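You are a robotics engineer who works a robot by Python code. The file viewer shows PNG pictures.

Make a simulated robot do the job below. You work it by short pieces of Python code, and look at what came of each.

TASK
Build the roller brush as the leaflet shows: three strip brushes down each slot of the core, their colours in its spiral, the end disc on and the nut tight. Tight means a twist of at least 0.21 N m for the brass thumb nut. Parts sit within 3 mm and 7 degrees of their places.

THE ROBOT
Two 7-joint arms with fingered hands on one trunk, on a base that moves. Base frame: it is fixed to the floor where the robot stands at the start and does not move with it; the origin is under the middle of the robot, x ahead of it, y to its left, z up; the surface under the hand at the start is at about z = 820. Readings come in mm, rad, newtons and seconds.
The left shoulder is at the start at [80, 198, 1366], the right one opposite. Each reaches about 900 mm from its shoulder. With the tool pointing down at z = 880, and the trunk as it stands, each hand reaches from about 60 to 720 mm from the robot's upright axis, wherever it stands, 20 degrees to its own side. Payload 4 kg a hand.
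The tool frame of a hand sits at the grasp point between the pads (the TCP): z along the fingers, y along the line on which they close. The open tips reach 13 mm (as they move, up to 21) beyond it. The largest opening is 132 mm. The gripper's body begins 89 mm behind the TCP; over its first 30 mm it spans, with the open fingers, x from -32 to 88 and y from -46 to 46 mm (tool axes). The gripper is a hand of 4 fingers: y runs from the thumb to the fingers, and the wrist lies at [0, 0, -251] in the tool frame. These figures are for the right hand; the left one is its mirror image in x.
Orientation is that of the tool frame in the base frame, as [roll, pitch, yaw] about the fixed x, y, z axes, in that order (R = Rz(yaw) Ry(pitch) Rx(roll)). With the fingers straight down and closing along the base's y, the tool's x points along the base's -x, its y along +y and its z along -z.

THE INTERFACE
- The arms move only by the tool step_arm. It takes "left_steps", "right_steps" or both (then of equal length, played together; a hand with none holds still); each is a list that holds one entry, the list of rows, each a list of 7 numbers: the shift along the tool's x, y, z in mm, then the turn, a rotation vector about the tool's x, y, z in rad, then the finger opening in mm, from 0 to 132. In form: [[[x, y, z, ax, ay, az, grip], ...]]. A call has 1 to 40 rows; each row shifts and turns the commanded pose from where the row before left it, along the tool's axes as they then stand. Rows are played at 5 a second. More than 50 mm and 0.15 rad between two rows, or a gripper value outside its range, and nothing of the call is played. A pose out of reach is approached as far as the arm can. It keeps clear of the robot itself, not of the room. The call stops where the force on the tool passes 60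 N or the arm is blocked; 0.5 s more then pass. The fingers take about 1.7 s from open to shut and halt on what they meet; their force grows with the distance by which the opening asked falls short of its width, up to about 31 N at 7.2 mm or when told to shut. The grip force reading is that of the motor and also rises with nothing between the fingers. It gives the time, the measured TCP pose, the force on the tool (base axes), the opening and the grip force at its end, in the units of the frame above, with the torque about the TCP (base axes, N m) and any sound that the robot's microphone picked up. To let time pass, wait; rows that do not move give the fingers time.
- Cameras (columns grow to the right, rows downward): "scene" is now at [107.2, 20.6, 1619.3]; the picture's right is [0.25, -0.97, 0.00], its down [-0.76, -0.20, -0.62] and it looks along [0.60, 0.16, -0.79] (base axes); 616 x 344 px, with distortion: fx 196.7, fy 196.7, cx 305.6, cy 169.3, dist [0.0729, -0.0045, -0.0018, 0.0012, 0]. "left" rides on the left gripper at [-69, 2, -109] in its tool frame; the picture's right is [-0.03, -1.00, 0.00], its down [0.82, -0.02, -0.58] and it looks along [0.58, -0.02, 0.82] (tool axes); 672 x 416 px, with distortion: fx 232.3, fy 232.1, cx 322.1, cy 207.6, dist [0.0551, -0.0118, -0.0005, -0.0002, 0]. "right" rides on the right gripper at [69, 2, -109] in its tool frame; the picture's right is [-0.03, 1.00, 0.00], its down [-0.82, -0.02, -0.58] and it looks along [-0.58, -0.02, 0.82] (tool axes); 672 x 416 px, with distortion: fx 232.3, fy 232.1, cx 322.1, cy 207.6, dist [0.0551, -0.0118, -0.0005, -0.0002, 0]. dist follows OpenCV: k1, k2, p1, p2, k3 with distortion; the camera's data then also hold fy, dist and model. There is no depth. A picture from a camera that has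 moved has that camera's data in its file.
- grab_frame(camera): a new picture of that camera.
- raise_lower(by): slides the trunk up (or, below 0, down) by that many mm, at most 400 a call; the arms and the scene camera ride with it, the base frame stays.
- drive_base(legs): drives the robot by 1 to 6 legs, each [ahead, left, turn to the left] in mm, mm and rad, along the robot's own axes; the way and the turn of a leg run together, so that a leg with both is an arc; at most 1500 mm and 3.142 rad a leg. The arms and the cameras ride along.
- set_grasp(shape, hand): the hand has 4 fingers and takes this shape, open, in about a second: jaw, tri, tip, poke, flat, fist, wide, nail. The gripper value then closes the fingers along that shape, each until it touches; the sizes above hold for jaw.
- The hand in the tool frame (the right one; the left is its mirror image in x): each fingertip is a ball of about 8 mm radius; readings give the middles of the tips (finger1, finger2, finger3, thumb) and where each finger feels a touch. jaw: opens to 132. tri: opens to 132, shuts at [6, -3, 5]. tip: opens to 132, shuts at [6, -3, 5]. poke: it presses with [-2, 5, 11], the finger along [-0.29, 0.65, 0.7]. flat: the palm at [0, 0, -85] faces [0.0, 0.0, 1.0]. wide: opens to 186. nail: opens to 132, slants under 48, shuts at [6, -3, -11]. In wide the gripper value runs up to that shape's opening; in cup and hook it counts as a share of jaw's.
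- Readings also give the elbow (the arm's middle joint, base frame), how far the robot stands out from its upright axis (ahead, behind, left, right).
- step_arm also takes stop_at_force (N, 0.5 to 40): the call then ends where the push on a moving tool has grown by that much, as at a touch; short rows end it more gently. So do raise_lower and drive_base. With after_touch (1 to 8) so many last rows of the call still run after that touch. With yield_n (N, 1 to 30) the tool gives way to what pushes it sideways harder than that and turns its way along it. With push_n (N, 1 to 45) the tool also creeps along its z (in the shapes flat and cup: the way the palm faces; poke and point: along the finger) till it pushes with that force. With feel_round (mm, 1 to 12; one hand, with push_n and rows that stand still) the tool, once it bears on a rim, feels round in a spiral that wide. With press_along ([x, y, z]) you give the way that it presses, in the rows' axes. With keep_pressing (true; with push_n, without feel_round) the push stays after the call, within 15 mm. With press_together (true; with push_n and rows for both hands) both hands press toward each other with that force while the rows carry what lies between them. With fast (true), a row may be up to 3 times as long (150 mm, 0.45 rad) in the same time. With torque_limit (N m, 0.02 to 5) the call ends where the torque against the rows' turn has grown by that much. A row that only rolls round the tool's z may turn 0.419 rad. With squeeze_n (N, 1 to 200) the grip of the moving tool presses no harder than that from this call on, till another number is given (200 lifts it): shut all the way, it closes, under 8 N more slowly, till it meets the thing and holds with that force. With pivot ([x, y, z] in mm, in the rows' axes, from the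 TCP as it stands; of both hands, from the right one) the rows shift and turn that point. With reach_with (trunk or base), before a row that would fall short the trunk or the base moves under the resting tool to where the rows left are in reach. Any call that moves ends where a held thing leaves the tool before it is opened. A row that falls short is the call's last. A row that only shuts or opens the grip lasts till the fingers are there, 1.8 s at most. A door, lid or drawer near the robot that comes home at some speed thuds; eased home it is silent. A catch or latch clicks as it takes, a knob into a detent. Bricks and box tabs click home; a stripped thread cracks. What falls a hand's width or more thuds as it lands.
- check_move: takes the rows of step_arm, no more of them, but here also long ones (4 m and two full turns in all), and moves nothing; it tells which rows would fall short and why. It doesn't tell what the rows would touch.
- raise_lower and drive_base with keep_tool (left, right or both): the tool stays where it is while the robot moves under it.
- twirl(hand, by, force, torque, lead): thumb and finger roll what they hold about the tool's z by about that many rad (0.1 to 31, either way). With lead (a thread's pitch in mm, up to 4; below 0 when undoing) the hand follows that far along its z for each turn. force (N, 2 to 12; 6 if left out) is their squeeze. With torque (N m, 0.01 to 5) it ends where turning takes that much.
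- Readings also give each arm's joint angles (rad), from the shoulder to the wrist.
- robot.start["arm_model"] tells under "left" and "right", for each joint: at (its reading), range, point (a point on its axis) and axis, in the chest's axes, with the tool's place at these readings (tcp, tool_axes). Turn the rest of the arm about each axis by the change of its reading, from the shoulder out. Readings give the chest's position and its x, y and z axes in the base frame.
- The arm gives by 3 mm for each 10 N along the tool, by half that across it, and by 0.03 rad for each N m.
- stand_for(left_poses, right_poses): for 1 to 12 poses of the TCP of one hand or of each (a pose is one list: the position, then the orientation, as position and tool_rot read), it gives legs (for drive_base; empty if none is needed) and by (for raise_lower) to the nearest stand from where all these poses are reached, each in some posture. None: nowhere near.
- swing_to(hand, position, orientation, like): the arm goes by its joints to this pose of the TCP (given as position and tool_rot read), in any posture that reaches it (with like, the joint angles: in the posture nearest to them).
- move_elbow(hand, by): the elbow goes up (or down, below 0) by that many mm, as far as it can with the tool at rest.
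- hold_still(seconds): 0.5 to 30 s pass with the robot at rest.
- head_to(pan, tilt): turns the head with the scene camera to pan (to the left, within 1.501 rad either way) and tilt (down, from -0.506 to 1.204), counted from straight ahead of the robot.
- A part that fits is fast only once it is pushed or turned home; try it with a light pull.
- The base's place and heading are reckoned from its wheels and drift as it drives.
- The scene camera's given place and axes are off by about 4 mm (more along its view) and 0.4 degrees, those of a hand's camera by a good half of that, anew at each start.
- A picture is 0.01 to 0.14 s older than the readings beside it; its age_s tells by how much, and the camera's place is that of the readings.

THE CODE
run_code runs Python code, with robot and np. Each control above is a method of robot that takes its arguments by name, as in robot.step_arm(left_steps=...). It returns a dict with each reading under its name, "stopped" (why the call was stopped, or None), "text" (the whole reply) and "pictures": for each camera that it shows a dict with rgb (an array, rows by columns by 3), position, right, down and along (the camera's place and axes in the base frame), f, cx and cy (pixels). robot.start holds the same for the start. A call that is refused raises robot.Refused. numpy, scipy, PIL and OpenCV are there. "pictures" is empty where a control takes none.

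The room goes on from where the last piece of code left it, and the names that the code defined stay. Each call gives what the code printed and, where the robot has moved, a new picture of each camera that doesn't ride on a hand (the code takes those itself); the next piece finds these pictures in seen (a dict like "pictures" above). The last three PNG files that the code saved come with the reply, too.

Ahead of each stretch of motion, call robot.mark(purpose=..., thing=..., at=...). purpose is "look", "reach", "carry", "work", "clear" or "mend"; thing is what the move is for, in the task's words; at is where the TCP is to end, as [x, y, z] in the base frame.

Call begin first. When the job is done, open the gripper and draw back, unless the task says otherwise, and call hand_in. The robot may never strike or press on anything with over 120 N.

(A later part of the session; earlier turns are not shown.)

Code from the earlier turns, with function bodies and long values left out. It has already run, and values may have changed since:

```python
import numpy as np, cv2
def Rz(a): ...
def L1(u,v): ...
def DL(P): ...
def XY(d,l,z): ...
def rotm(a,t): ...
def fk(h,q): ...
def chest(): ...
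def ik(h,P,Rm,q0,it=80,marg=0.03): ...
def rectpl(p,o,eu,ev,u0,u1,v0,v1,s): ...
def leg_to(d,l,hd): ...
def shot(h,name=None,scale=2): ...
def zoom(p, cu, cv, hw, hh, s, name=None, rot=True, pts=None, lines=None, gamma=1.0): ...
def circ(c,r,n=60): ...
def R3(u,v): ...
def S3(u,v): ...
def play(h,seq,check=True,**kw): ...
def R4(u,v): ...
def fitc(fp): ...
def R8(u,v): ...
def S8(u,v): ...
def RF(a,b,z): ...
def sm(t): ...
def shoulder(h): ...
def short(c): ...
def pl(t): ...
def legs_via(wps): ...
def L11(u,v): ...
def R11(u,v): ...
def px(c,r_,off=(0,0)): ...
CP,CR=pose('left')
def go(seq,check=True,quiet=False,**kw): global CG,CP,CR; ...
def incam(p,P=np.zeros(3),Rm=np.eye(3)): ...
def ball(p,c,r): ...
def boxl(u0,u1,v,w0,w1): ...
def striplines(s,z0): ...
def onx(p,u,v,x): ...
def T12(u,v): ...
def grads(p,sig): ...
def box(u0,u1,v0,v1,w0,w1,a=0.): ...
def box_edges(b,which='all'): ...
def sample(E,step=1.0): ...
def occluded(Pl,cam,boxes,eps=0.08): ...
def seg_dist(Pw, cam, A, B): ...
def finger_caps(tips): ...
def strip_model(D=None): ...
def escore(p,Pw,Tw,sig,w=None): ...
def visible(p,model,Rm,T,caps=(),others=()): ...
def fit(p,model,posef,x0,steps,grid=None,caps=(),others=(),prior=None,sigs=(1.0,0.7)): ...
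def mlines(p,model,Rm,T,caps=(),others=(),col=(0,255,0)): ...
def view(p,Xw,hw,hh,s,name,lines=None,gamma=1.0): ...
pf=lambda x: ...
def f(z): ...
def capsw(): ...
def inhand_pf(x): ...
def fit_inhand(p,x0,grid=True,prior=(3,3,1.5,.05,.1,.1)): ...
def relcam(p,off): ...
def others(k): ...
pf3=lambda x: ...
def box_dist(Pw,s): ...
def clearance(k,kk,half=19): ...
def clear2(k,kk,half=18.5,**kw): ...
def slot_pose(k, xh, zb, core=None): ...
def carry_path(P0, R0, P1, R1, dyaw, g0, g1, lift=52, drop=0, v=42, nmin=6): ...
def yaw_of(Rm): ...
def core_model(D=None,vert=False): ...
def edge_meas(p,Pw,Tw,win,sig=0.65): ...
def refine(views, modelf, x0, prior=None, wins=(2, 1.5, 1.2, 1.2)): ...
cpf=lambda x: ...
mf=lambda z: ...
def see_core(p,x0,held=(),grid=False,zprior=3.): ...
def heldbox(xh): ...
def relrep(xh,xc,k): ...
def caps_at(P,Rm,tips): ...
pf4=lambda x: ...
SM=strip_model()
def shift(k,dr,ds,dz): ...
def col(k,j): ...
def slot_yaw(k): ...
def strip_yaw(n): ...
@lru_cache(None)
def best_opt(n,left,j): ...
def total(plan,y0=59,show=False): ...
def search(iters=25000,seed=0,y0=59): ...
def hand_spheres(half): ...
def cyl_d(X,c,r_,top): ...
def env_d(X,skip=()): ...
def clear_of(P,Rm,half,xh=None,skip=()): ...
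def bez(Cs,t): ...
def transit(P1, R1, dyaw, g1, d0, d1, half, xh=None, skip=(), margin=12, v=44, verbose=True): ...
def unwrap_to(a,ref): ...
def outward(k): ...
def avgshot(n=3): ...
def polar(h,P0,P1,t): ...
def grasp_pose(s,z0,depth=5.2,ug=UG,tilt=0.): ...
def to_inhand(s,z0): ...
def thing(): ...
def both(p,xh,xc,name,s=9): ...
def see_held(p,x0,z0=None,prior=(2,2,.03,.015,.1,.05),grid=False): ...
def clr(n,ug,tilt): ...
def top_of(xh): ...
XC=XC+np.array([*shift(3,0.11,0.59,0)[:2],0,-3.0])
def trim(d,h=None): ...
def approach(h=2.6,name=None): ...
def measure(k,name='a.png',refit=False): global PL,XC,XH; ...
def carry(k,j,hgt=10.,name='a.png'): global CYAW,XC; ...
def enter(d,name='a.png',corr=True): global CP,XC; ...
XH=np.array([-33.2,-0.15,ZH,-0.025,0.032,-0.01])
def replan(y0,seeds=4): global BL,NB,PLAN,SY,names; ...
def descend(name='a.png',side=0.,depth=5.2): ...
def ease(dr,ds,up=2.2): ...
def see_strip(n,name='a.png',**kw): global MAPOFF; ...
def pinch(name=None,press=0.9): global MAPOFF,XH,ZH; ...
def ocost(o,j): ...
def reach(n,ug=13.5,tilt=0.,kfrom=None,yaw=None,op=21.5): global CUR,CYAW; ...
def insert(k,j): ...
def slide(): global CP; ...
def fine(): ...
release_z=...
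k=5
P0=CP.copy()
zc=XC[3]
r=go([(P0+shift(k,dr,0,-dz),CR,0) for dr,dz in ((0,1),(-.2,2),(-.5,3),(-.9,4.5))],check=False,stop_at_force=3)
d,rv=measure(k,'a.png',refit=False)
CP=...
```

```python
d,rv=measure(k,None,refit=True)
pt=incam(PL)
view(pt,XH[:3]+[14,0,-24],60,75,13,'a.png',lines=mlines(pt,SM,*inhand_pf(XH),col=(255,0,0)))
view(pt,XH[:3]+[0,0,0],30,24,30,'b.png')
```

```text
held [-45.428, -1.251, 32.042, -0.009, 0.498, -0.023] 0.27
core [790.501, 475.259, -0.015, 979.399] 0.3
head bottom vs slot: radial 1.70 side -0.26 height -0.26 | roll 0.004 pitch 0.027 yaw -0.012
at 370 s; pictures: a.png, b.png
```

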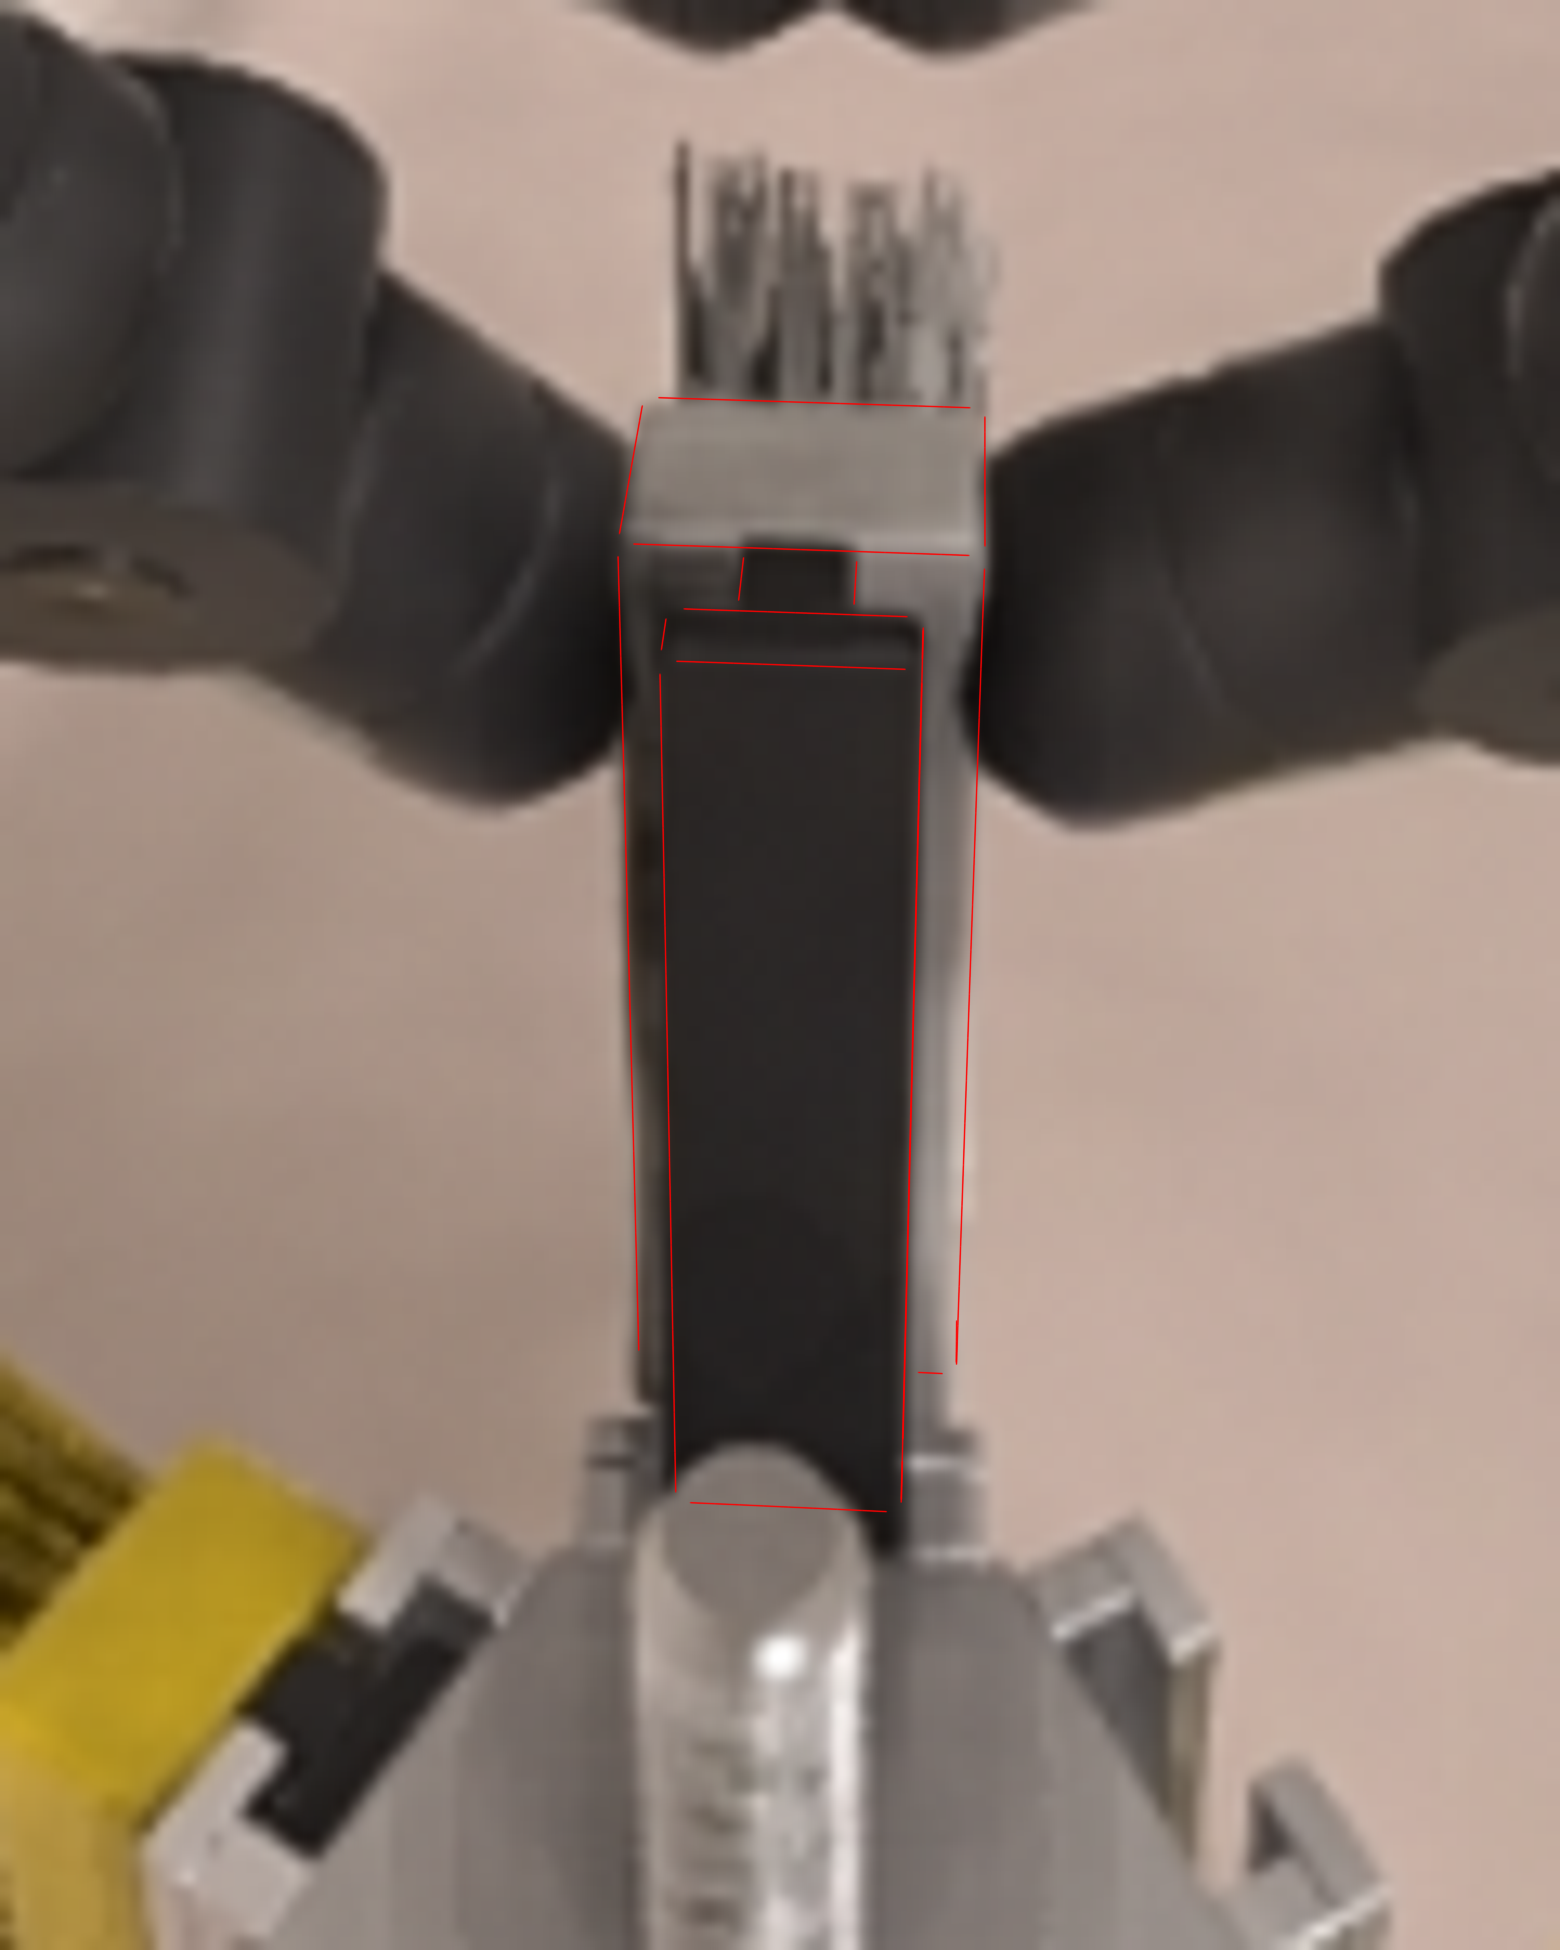

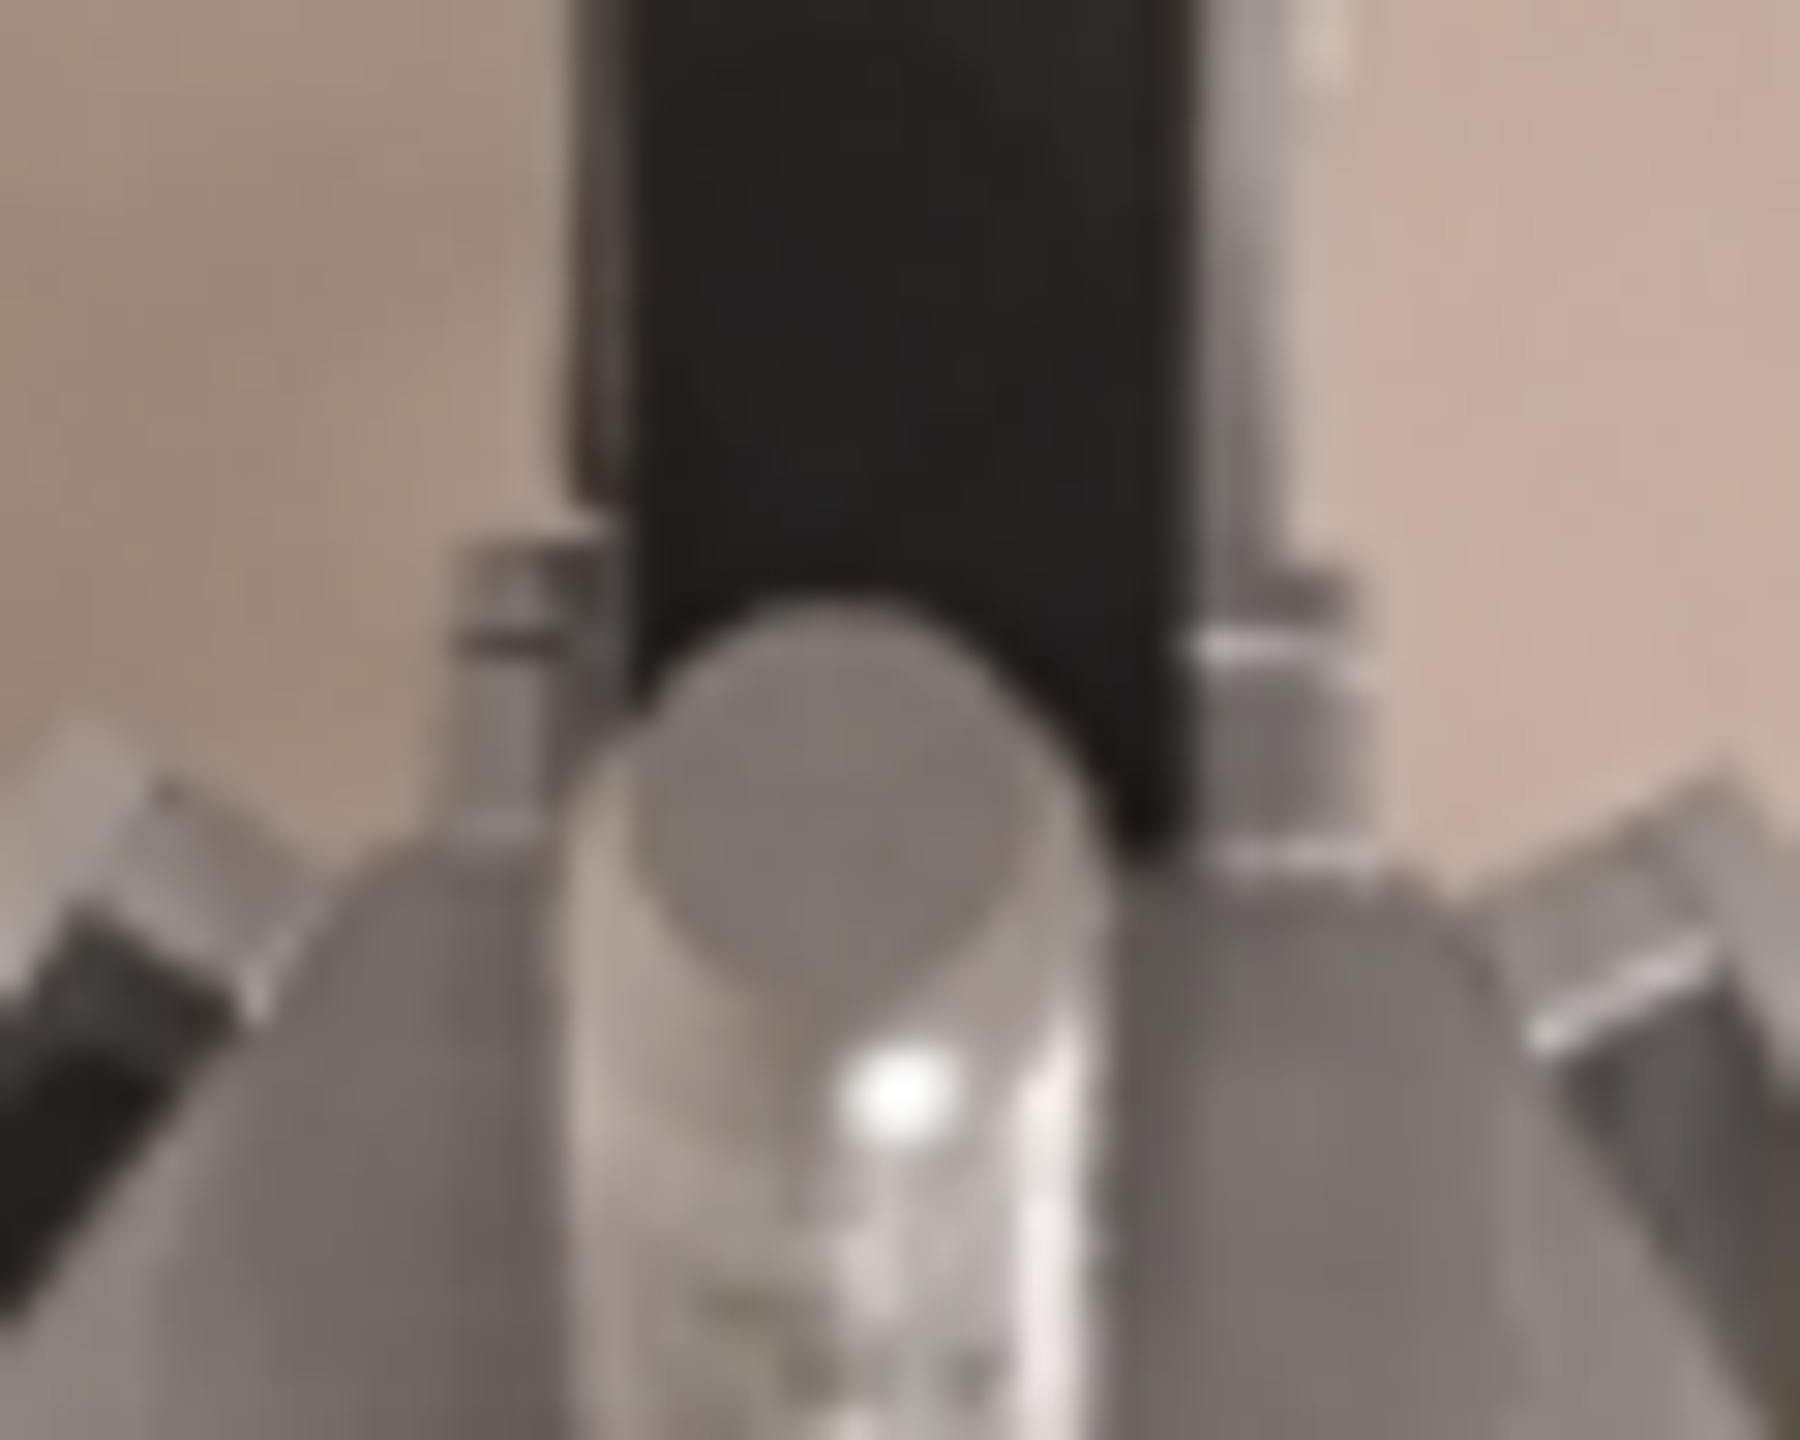

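```python
XH=np.array([-46.6,-1.2,32.0,-0.010,0.55,-0.02])
robot.mark(purpose='mend',thing=thing(),at=[*map(float,CP[:2]),float(release_z())])
P0=CP.copy()
go([(P0+shift(k,-.1,.5,.15),CR,0),(P0+shift(k,-.25,1.0,.3),CR,0)],check=False)
d,rv=measure(k,'a.png',refit=False)
view(incam(PL),XH[:3]+[0,0,0],30,24,20,'b.png')
```

```text
t 370.9 cmd [ 811.4  436.5 1028.6] err [-2.4  0.7  0.1] [2. 1. 3.] F [-0.3, -0.8, 1.8] T [0.04, 0.05, 0.03] w 8.1 gf 16.0 q7 0.749
top moved [-0.02  0.07 -0.13]
core [790.607, 474.842, -0.014, 979.54] 0.32
head bottom vs slot: radial -0.02 side 0.78 height -0.60 | roll 0.002 pitch 0.079 yaw -0.010
at 371 s; pictures: scene, a.png, b.png
```

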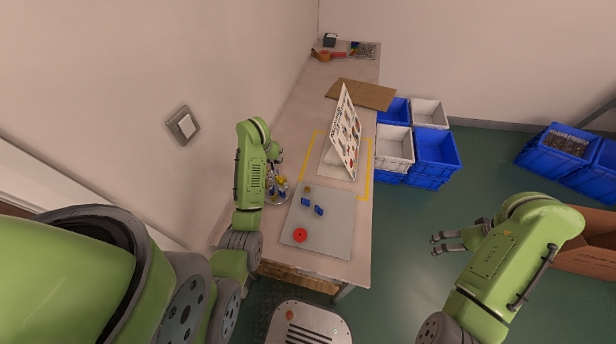

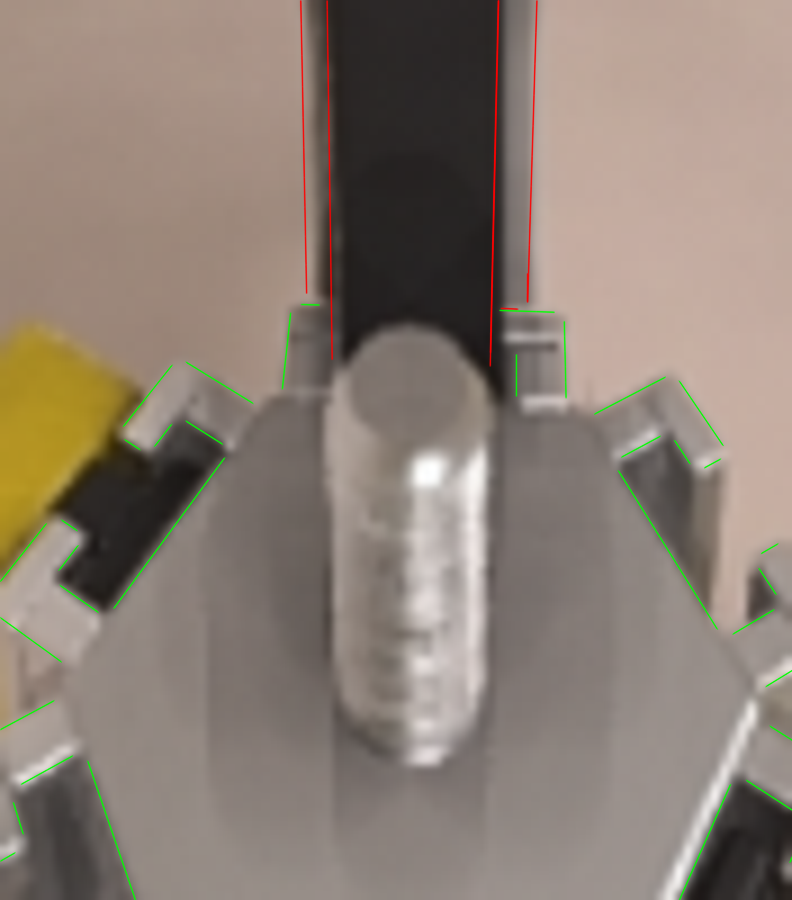

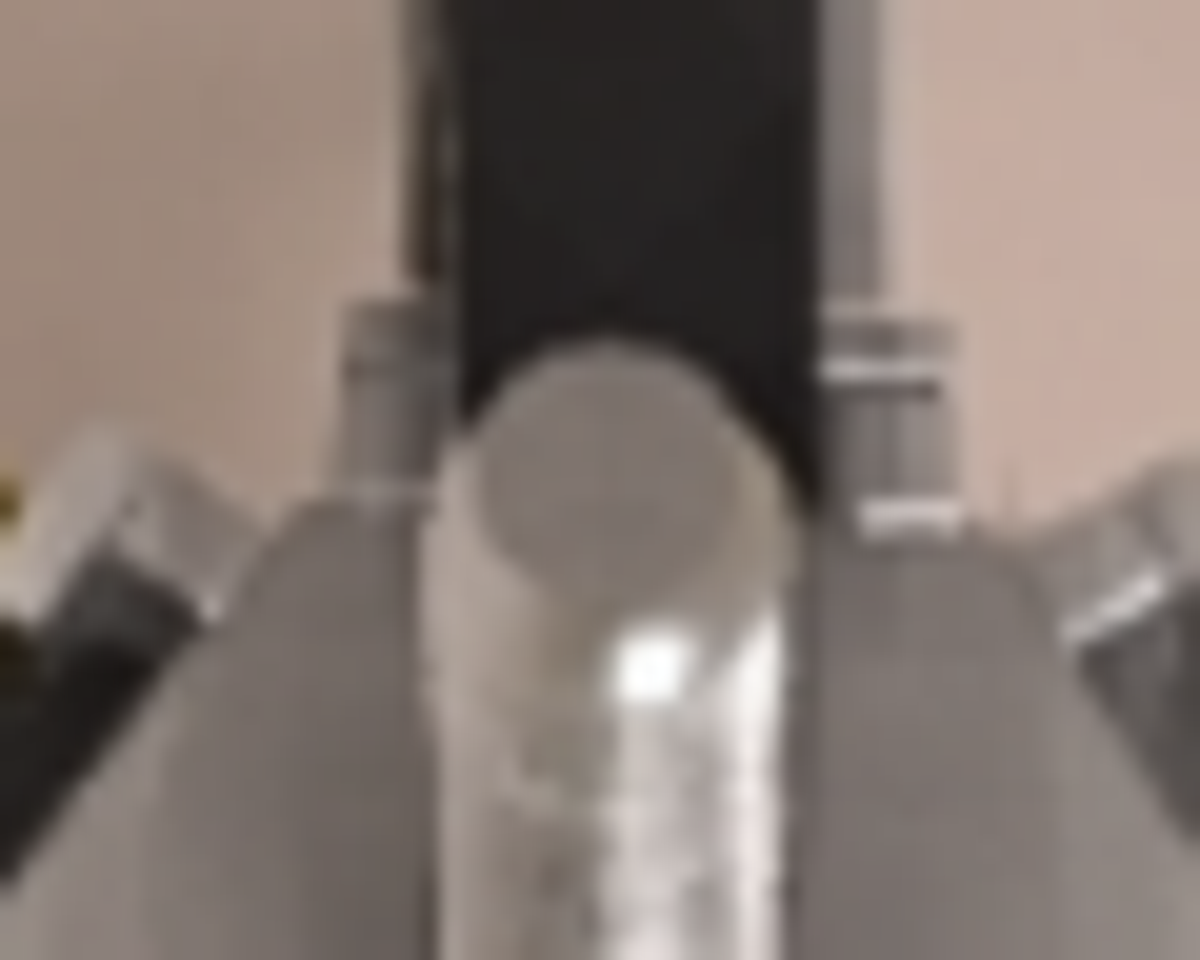

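```python
P0=CP.copy()
go([(P0+[0,0,z_],CR,0) for z_ in (2,5.5,8.5,9.5)],check=False)
d,rv=measure(k,'a.png',refit=True)
pt=incam(PL);view(pt,XH[:3]+[14,0,-24],60,75,9,'b.png',lines=mlines(pt,SM,*inhand_pf(XH),col=(255,0,0)))
```

```text
t 372.2 cmd [ 811.4  436.5 1038.1] err [-2.2  2.  -1.6] [-0.  2.  1.] F [-0.5, 0.2, -0.1] T [0.01, 0.01, 0.02] w 8.1 gf 16.0 q7 0.728
held [-46.676, 0.213, 32.041, -0.026, 0.525, 0.018] 0.3
core [791.11, 474.672, -0.017, 979.925] 0.28
head bottom vs slot: radial -0.45 side -0.95 height 8.44 | roll -0.022 pitch 0.054 yaw 0.025
at 372 s; pictures: scene, a.png, b.png
```

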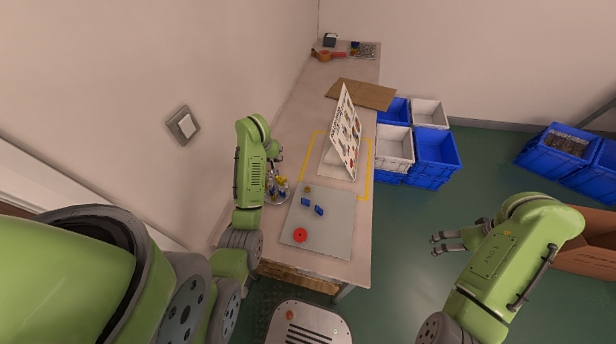

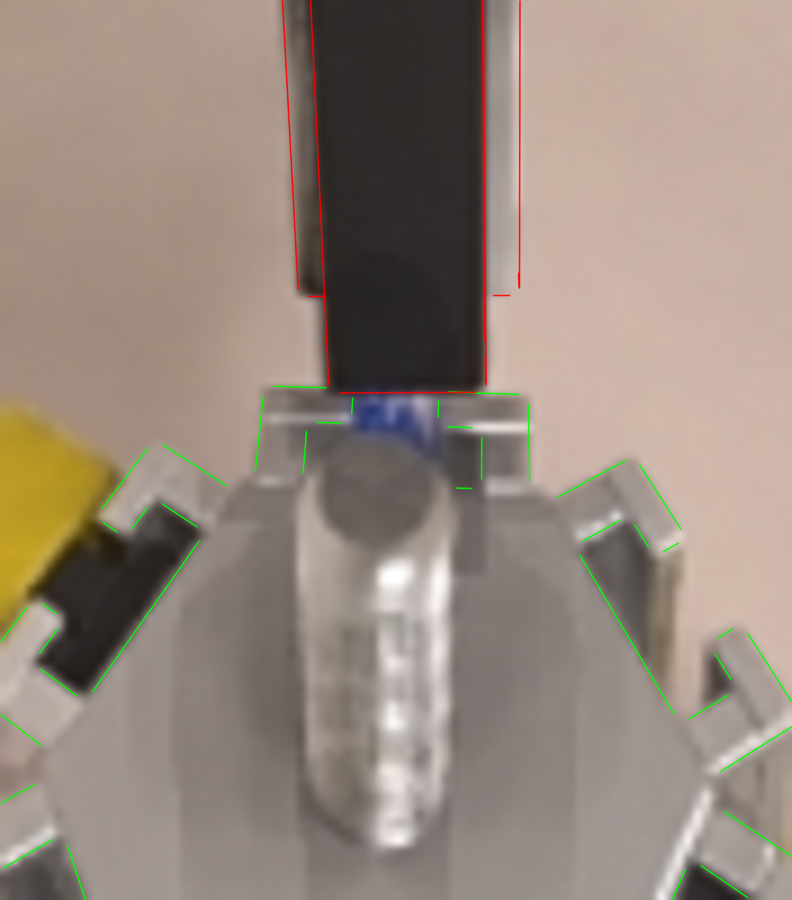

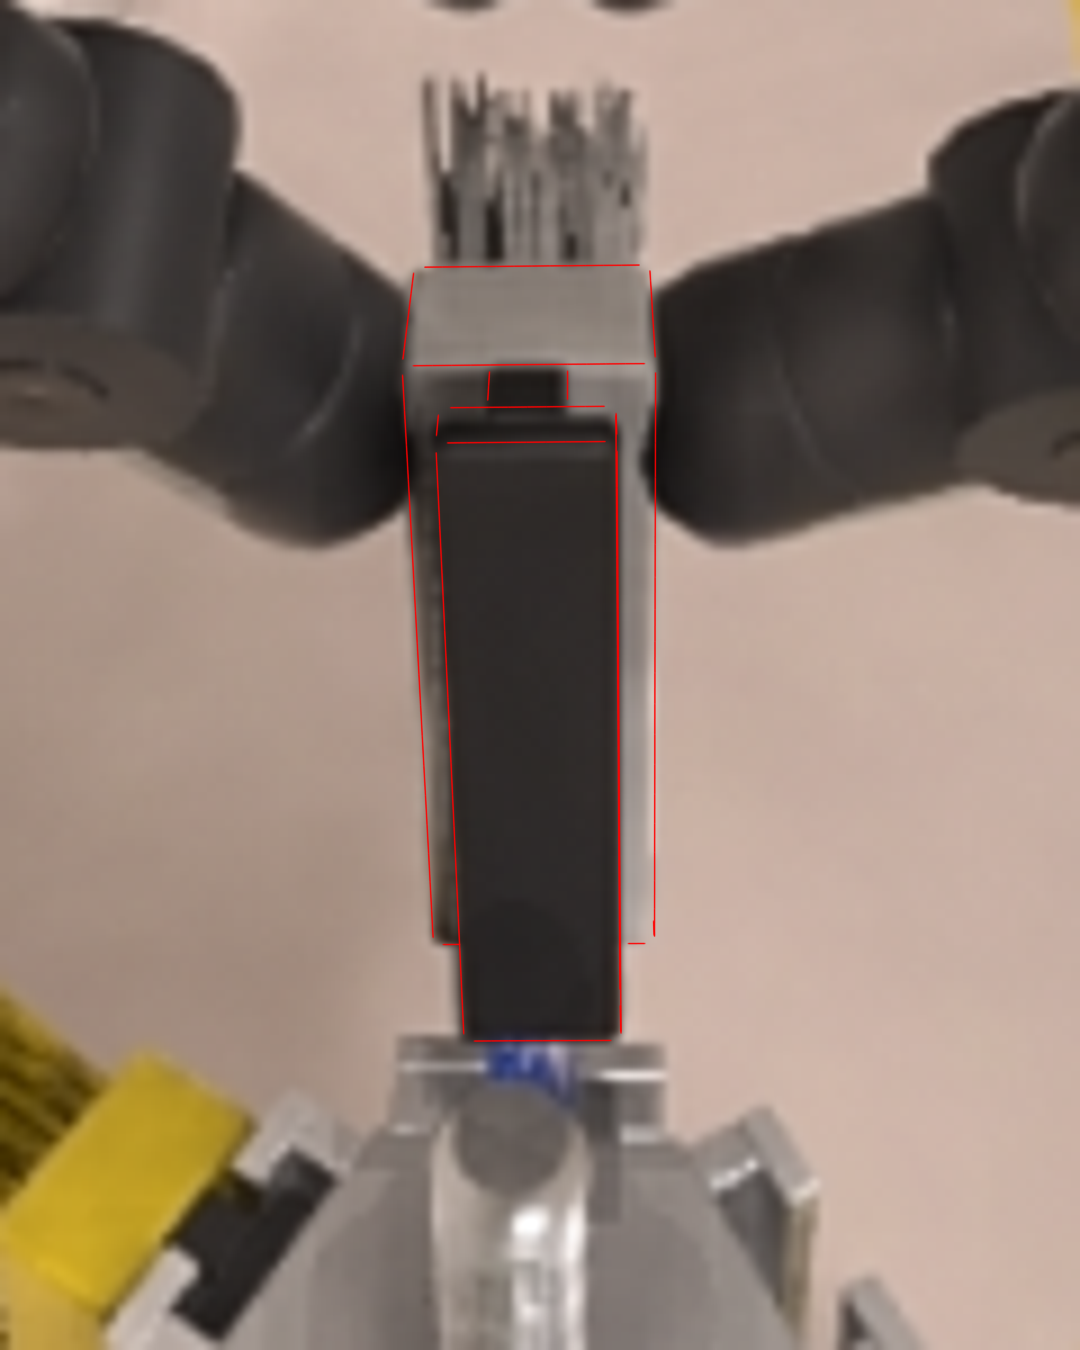

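```python
robot.mark(purpose='carry',thing=thing(),at=[*map(float,CP[:2]),float(release_z())])
d,rv=approach(2.6,'a.png');CUR['d']=d
pt=incam(PL);view(pt,XH[:3]+[14,0,-24],60,75,9,'b.png',lines=mlines(pt,SM,*inhand_pf(XH),col=(255,0,0)))
```

```text
t 373.6 cmd [ 809.6  438.1 1033.6] err [-0.8  1.4  0.2] [-1.  4. -4.] F [0.0, 0.0, 0.1] T [0.03, -0.01, 0.01] w 8.1 gf 16.0 q7 0.752
top moved [ 0.23 -0.19 -0.1 ]
core [790.281, 474.859, -0.012, 979.1] 0.27
head bottom vs slot: radial 0.57 side 0.56 height 3.43 | roll -0.000 pitch 0.000 yaw -0.004
at 374 s; pictures: scene, a.png, b.png
```

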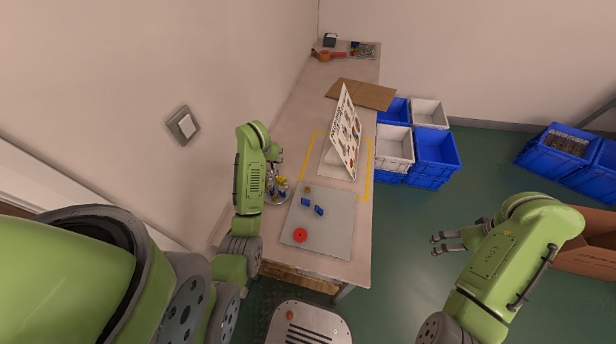

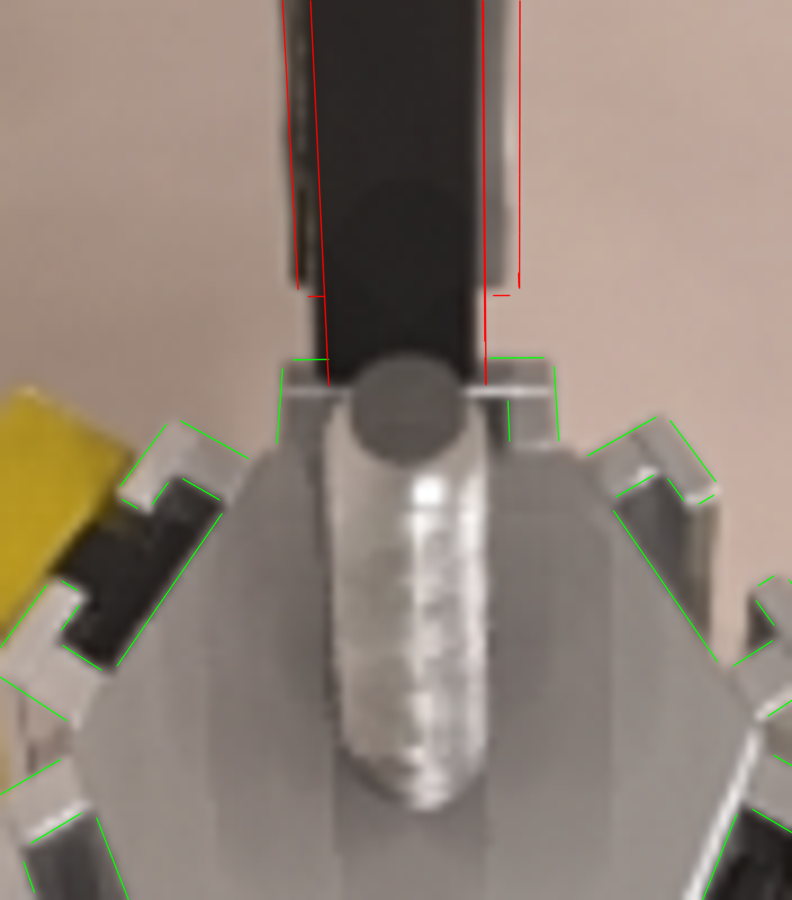

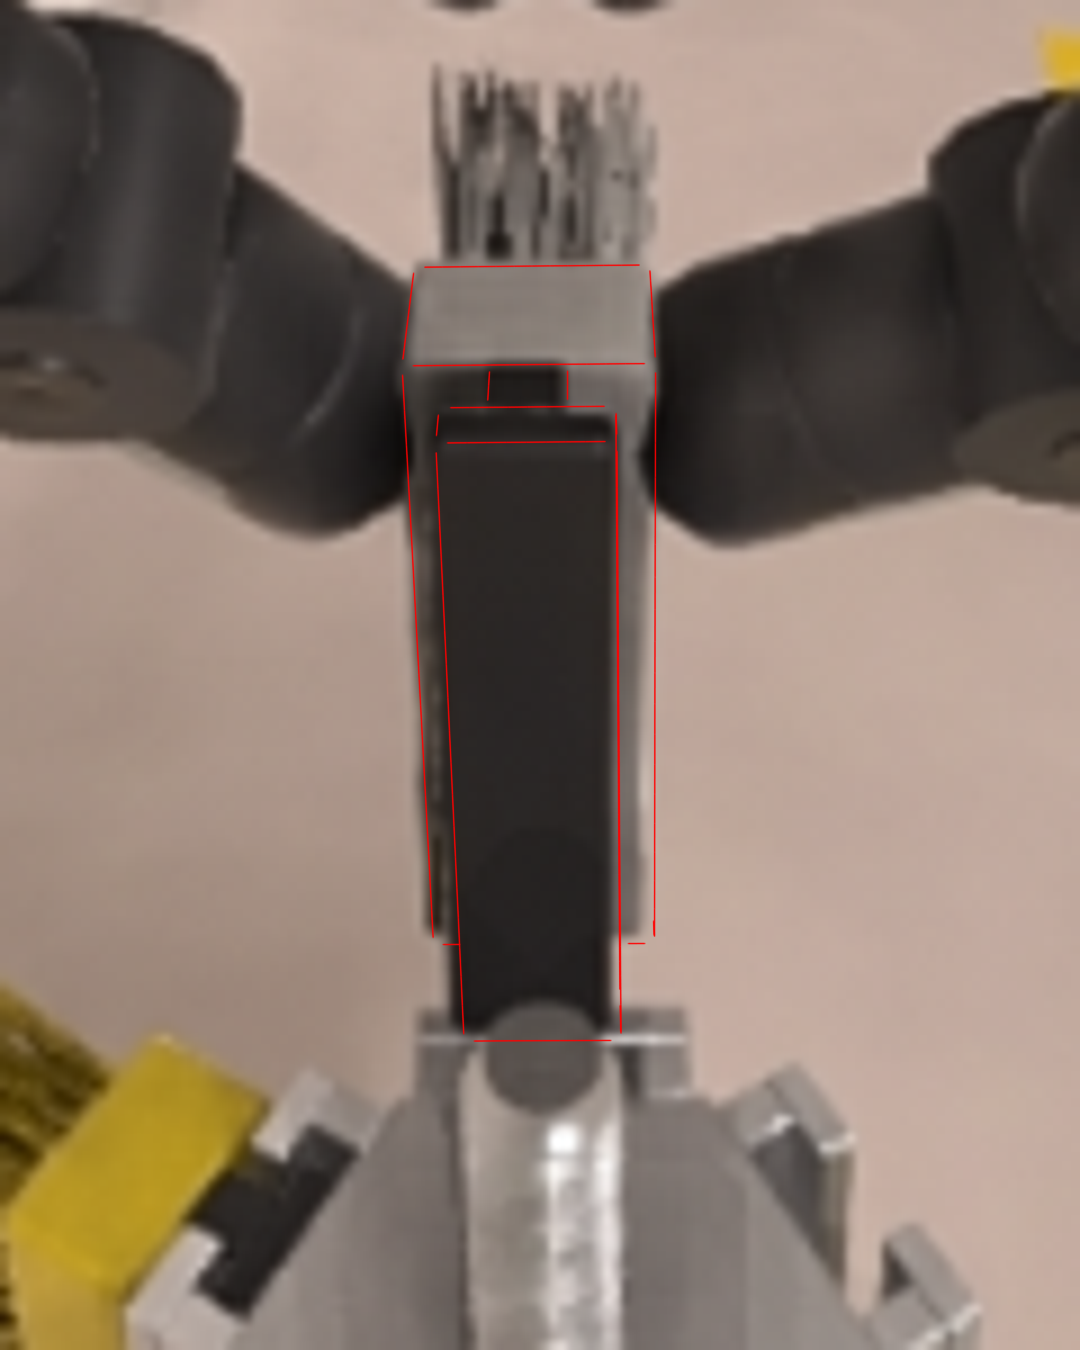

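```python
d,rv=measure(k,'a.png',refit=True);CUR['d']=d
r=robot.check_move(left_steps=[[[0,0,0,0,0,0,0]]]); print(list(r.keys()))
```

```text
held [-46.236, -0.506, 32.054, -0.02, 0.516, -0.007] 0.34
core [790.281, 474.856, -0.013, 979.09] 0.28
head bottom vs slot: radial 0.96 side 1.27 height 3.67 | roll 0.013 pitch -0.009 yaw -0.027
['stopped', 'text', 'every row is in reach', 'left fingertips at the last pose, as now bent (base frame)', 'pictures']
at 374 s; pictures: scene, a.png
```

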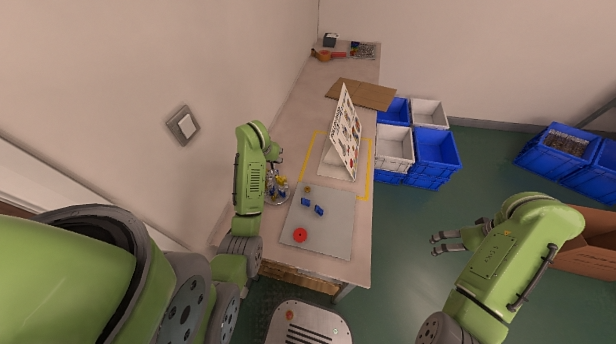

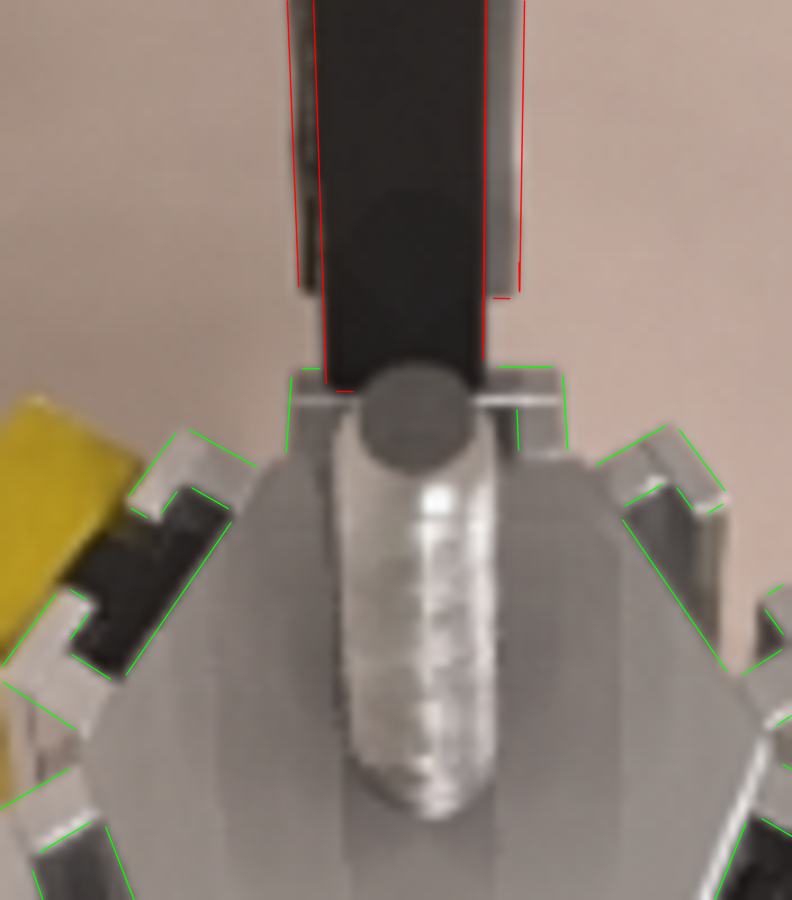

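```python
foot=CP+CR@XH[:3];R1=Rz(0.018)@CR;P=foot-R1@XH[:3]+shift(k,-.72,-.95,0)
go([(P-[0,0,z_],R1,0) for z_ in (.8,1.6,2.1)],check=False)
d,rv=measure(k,'a.png',refit=True);CUR['d']=d
```

```text
t 374.4 cmd [ 808.8  438.5 1031.5] err [-0.9  1.9 -0.3] [ 0.  4. -2.] F [-1.0, -0.2, 0.5] T [0.03, 0.01, 0.03] w 8.1 gf 15.7 q7 0.775
held [-46.28, -0.542, 32.053, -0.019, 0.517, -0.008] 0.35
core [789.894, 474.274, -0.011, 979.892] 0.26
head bottom vs slot: radial -0.11 side 0.96 height 0.74 | roll 0.014 pitch -0.008 yaw -0.010
at 374 s; pictures: scene, a.png
```

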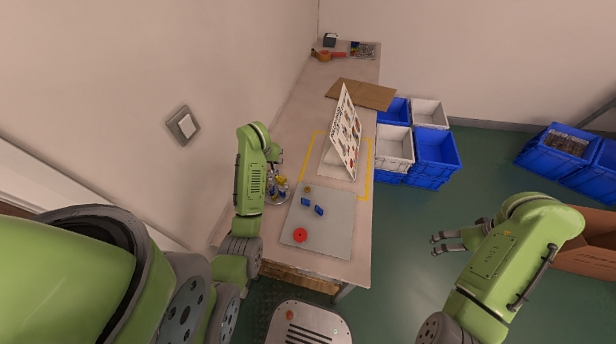

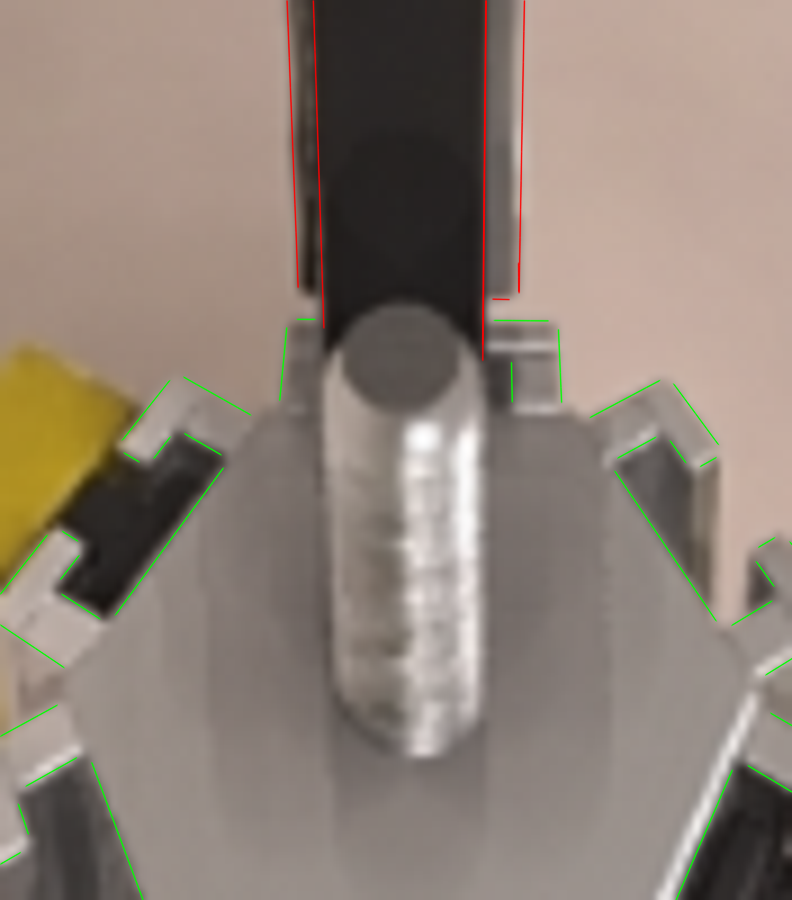

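```python
P=CP+shift(k,0,-.8,0)
go([(P-[0,0,.0],CR,0),(P-[0,0,.15],CR,0)],check=False)
d,rv=measure(k,'a.png',refit=True);CUR['d']=d
if -0.55<d[0]<0.3 and abs(d[1])<0.45:
    robot.mark(purpose='work',thing=thing(),at=[*map(float,CP[:2]),float(release_z())])
    P0=CP.copy();r=go([(P0-[0,0,z_],CR,0) for z_ in (1.0,2.0)],check=False)
    d,rv=measure(k,'b.png');CUR['d']=d
```

```text
t 374.8 cmd [ 808.1  438.1 1031.4] err [-2.1  1.1 -1.7] [ 0.  4. -2.] F [0.1, -0.1, -0.1] T [-0.04, 0.01, 0.03] w 8.1 gf 16.1 q7 0.778
held [-46.258, -0.531, 32.049, -0.018, 0.518, -0.005] 0.34
core [790.387, 474.672, -0.01, 979.637] 0.27
head bottom vs slot: radial 0.01 side -0.49 height 0.86 | roll 0.014 pitch -0.008 yaw -0.008
at 375 s; pictures: scene, a.png
```

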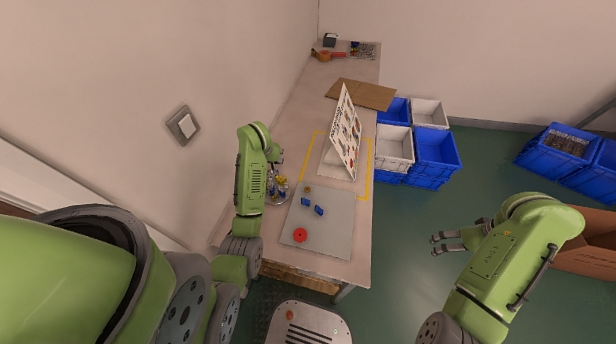

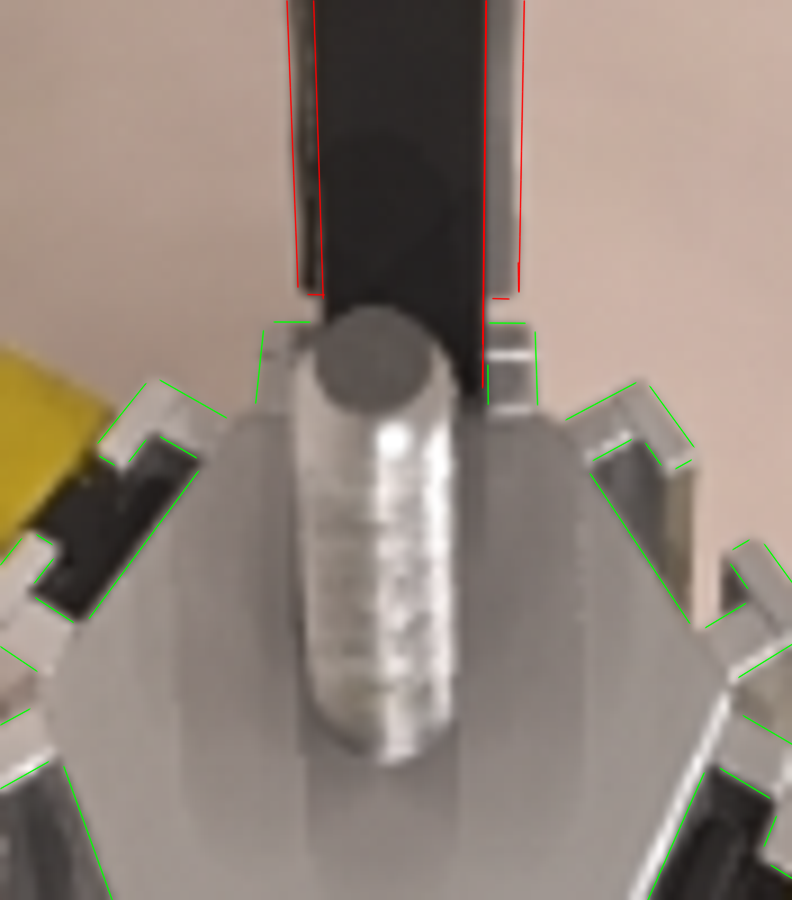

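```python
robot.mark(purpose='work',thing=thing(),at=[*map(float,CP[:2]),float(release_z())])
P0=CP+shift(k,-.05,.25,0);r=go([(P0-[0,0,z_],CR,0) for z_ in (1.0,2.1)],check=False)
d,rv=measure(k,'b.png');CUR['d']=d
```

```text
t 375.4 cmd [ 808.3  438.3 1029.3] err [-0.6  1.9 -0.1] [ 0.  4. -2.] F [0.0, 0.5, -0.1] T [-0.01, 0.03, -0.02] w 8.1 gf 15.8 q7 0.78
top moved [ 0.01 -0.02 -0.  ]
core [790.083, 474.616, -0.012, 979.22] 0.28
head bottom vs slot: radial 0.06 side 0.07 height -0.82 | roll 0.014 pitch -0.008 yaw -0.007
at 375 s; pictures: scene, b.png
```

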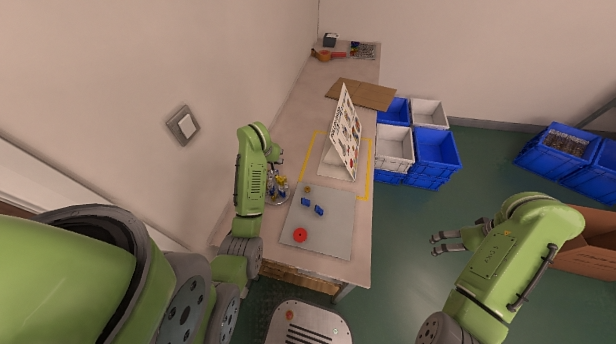

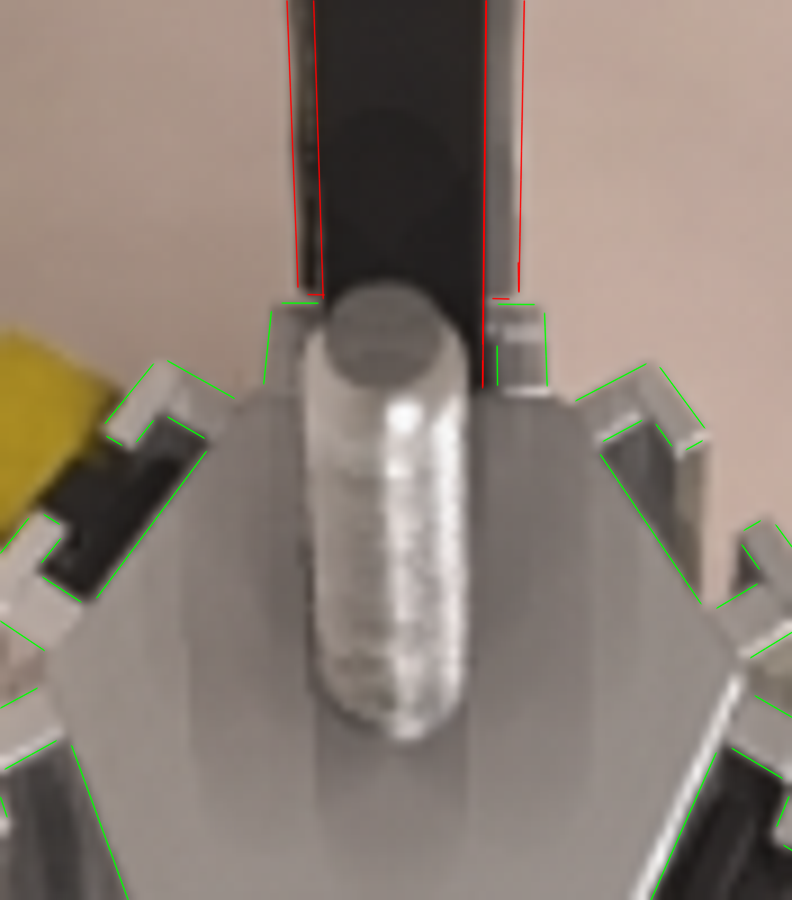

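```python
for z_ in range(994,1012,2): print(z_, round(clear_of(np.array([*CP[:2],z_]),CR,13),1), end=' | ')
print(release_z())
P0=CP.copy();r=go([(P0-[0,0,z_],CR,0) for z_ in (1.2,2.8,5)],check=False,stop_at_force=3)
d,rv=measure(k,'b.png');CUR['d']=d
```

```text
994 -1.5 | 996 -0.4 | 998 1.0 | 1000 2.6 | 1002 4.3 | 1004 6.1 | 1006 7.9 | 1008 9.7 | 1010 11.5 | 998.1864751581803
t 376.3 cmd [ 808.3  438.3 1024.3] err [-0.8  1.3  0.4] [ 0.  4. -2.] F [0.4, 0.1, -0.2] T [0.01, 0.0, 0.02] w 8.1 gf 15.9 q7 0.791
top moved [-0.06  0.04 -0.09]
core [789.432, 474.468, -0.011, 979.094] 0.27
head bottom vs slot: radial 0.25 side 0.70 height -5.69 | roll 0.014 pitch -0.008 yaw -0.007
at 376 s; pictures: scene, b.png
```

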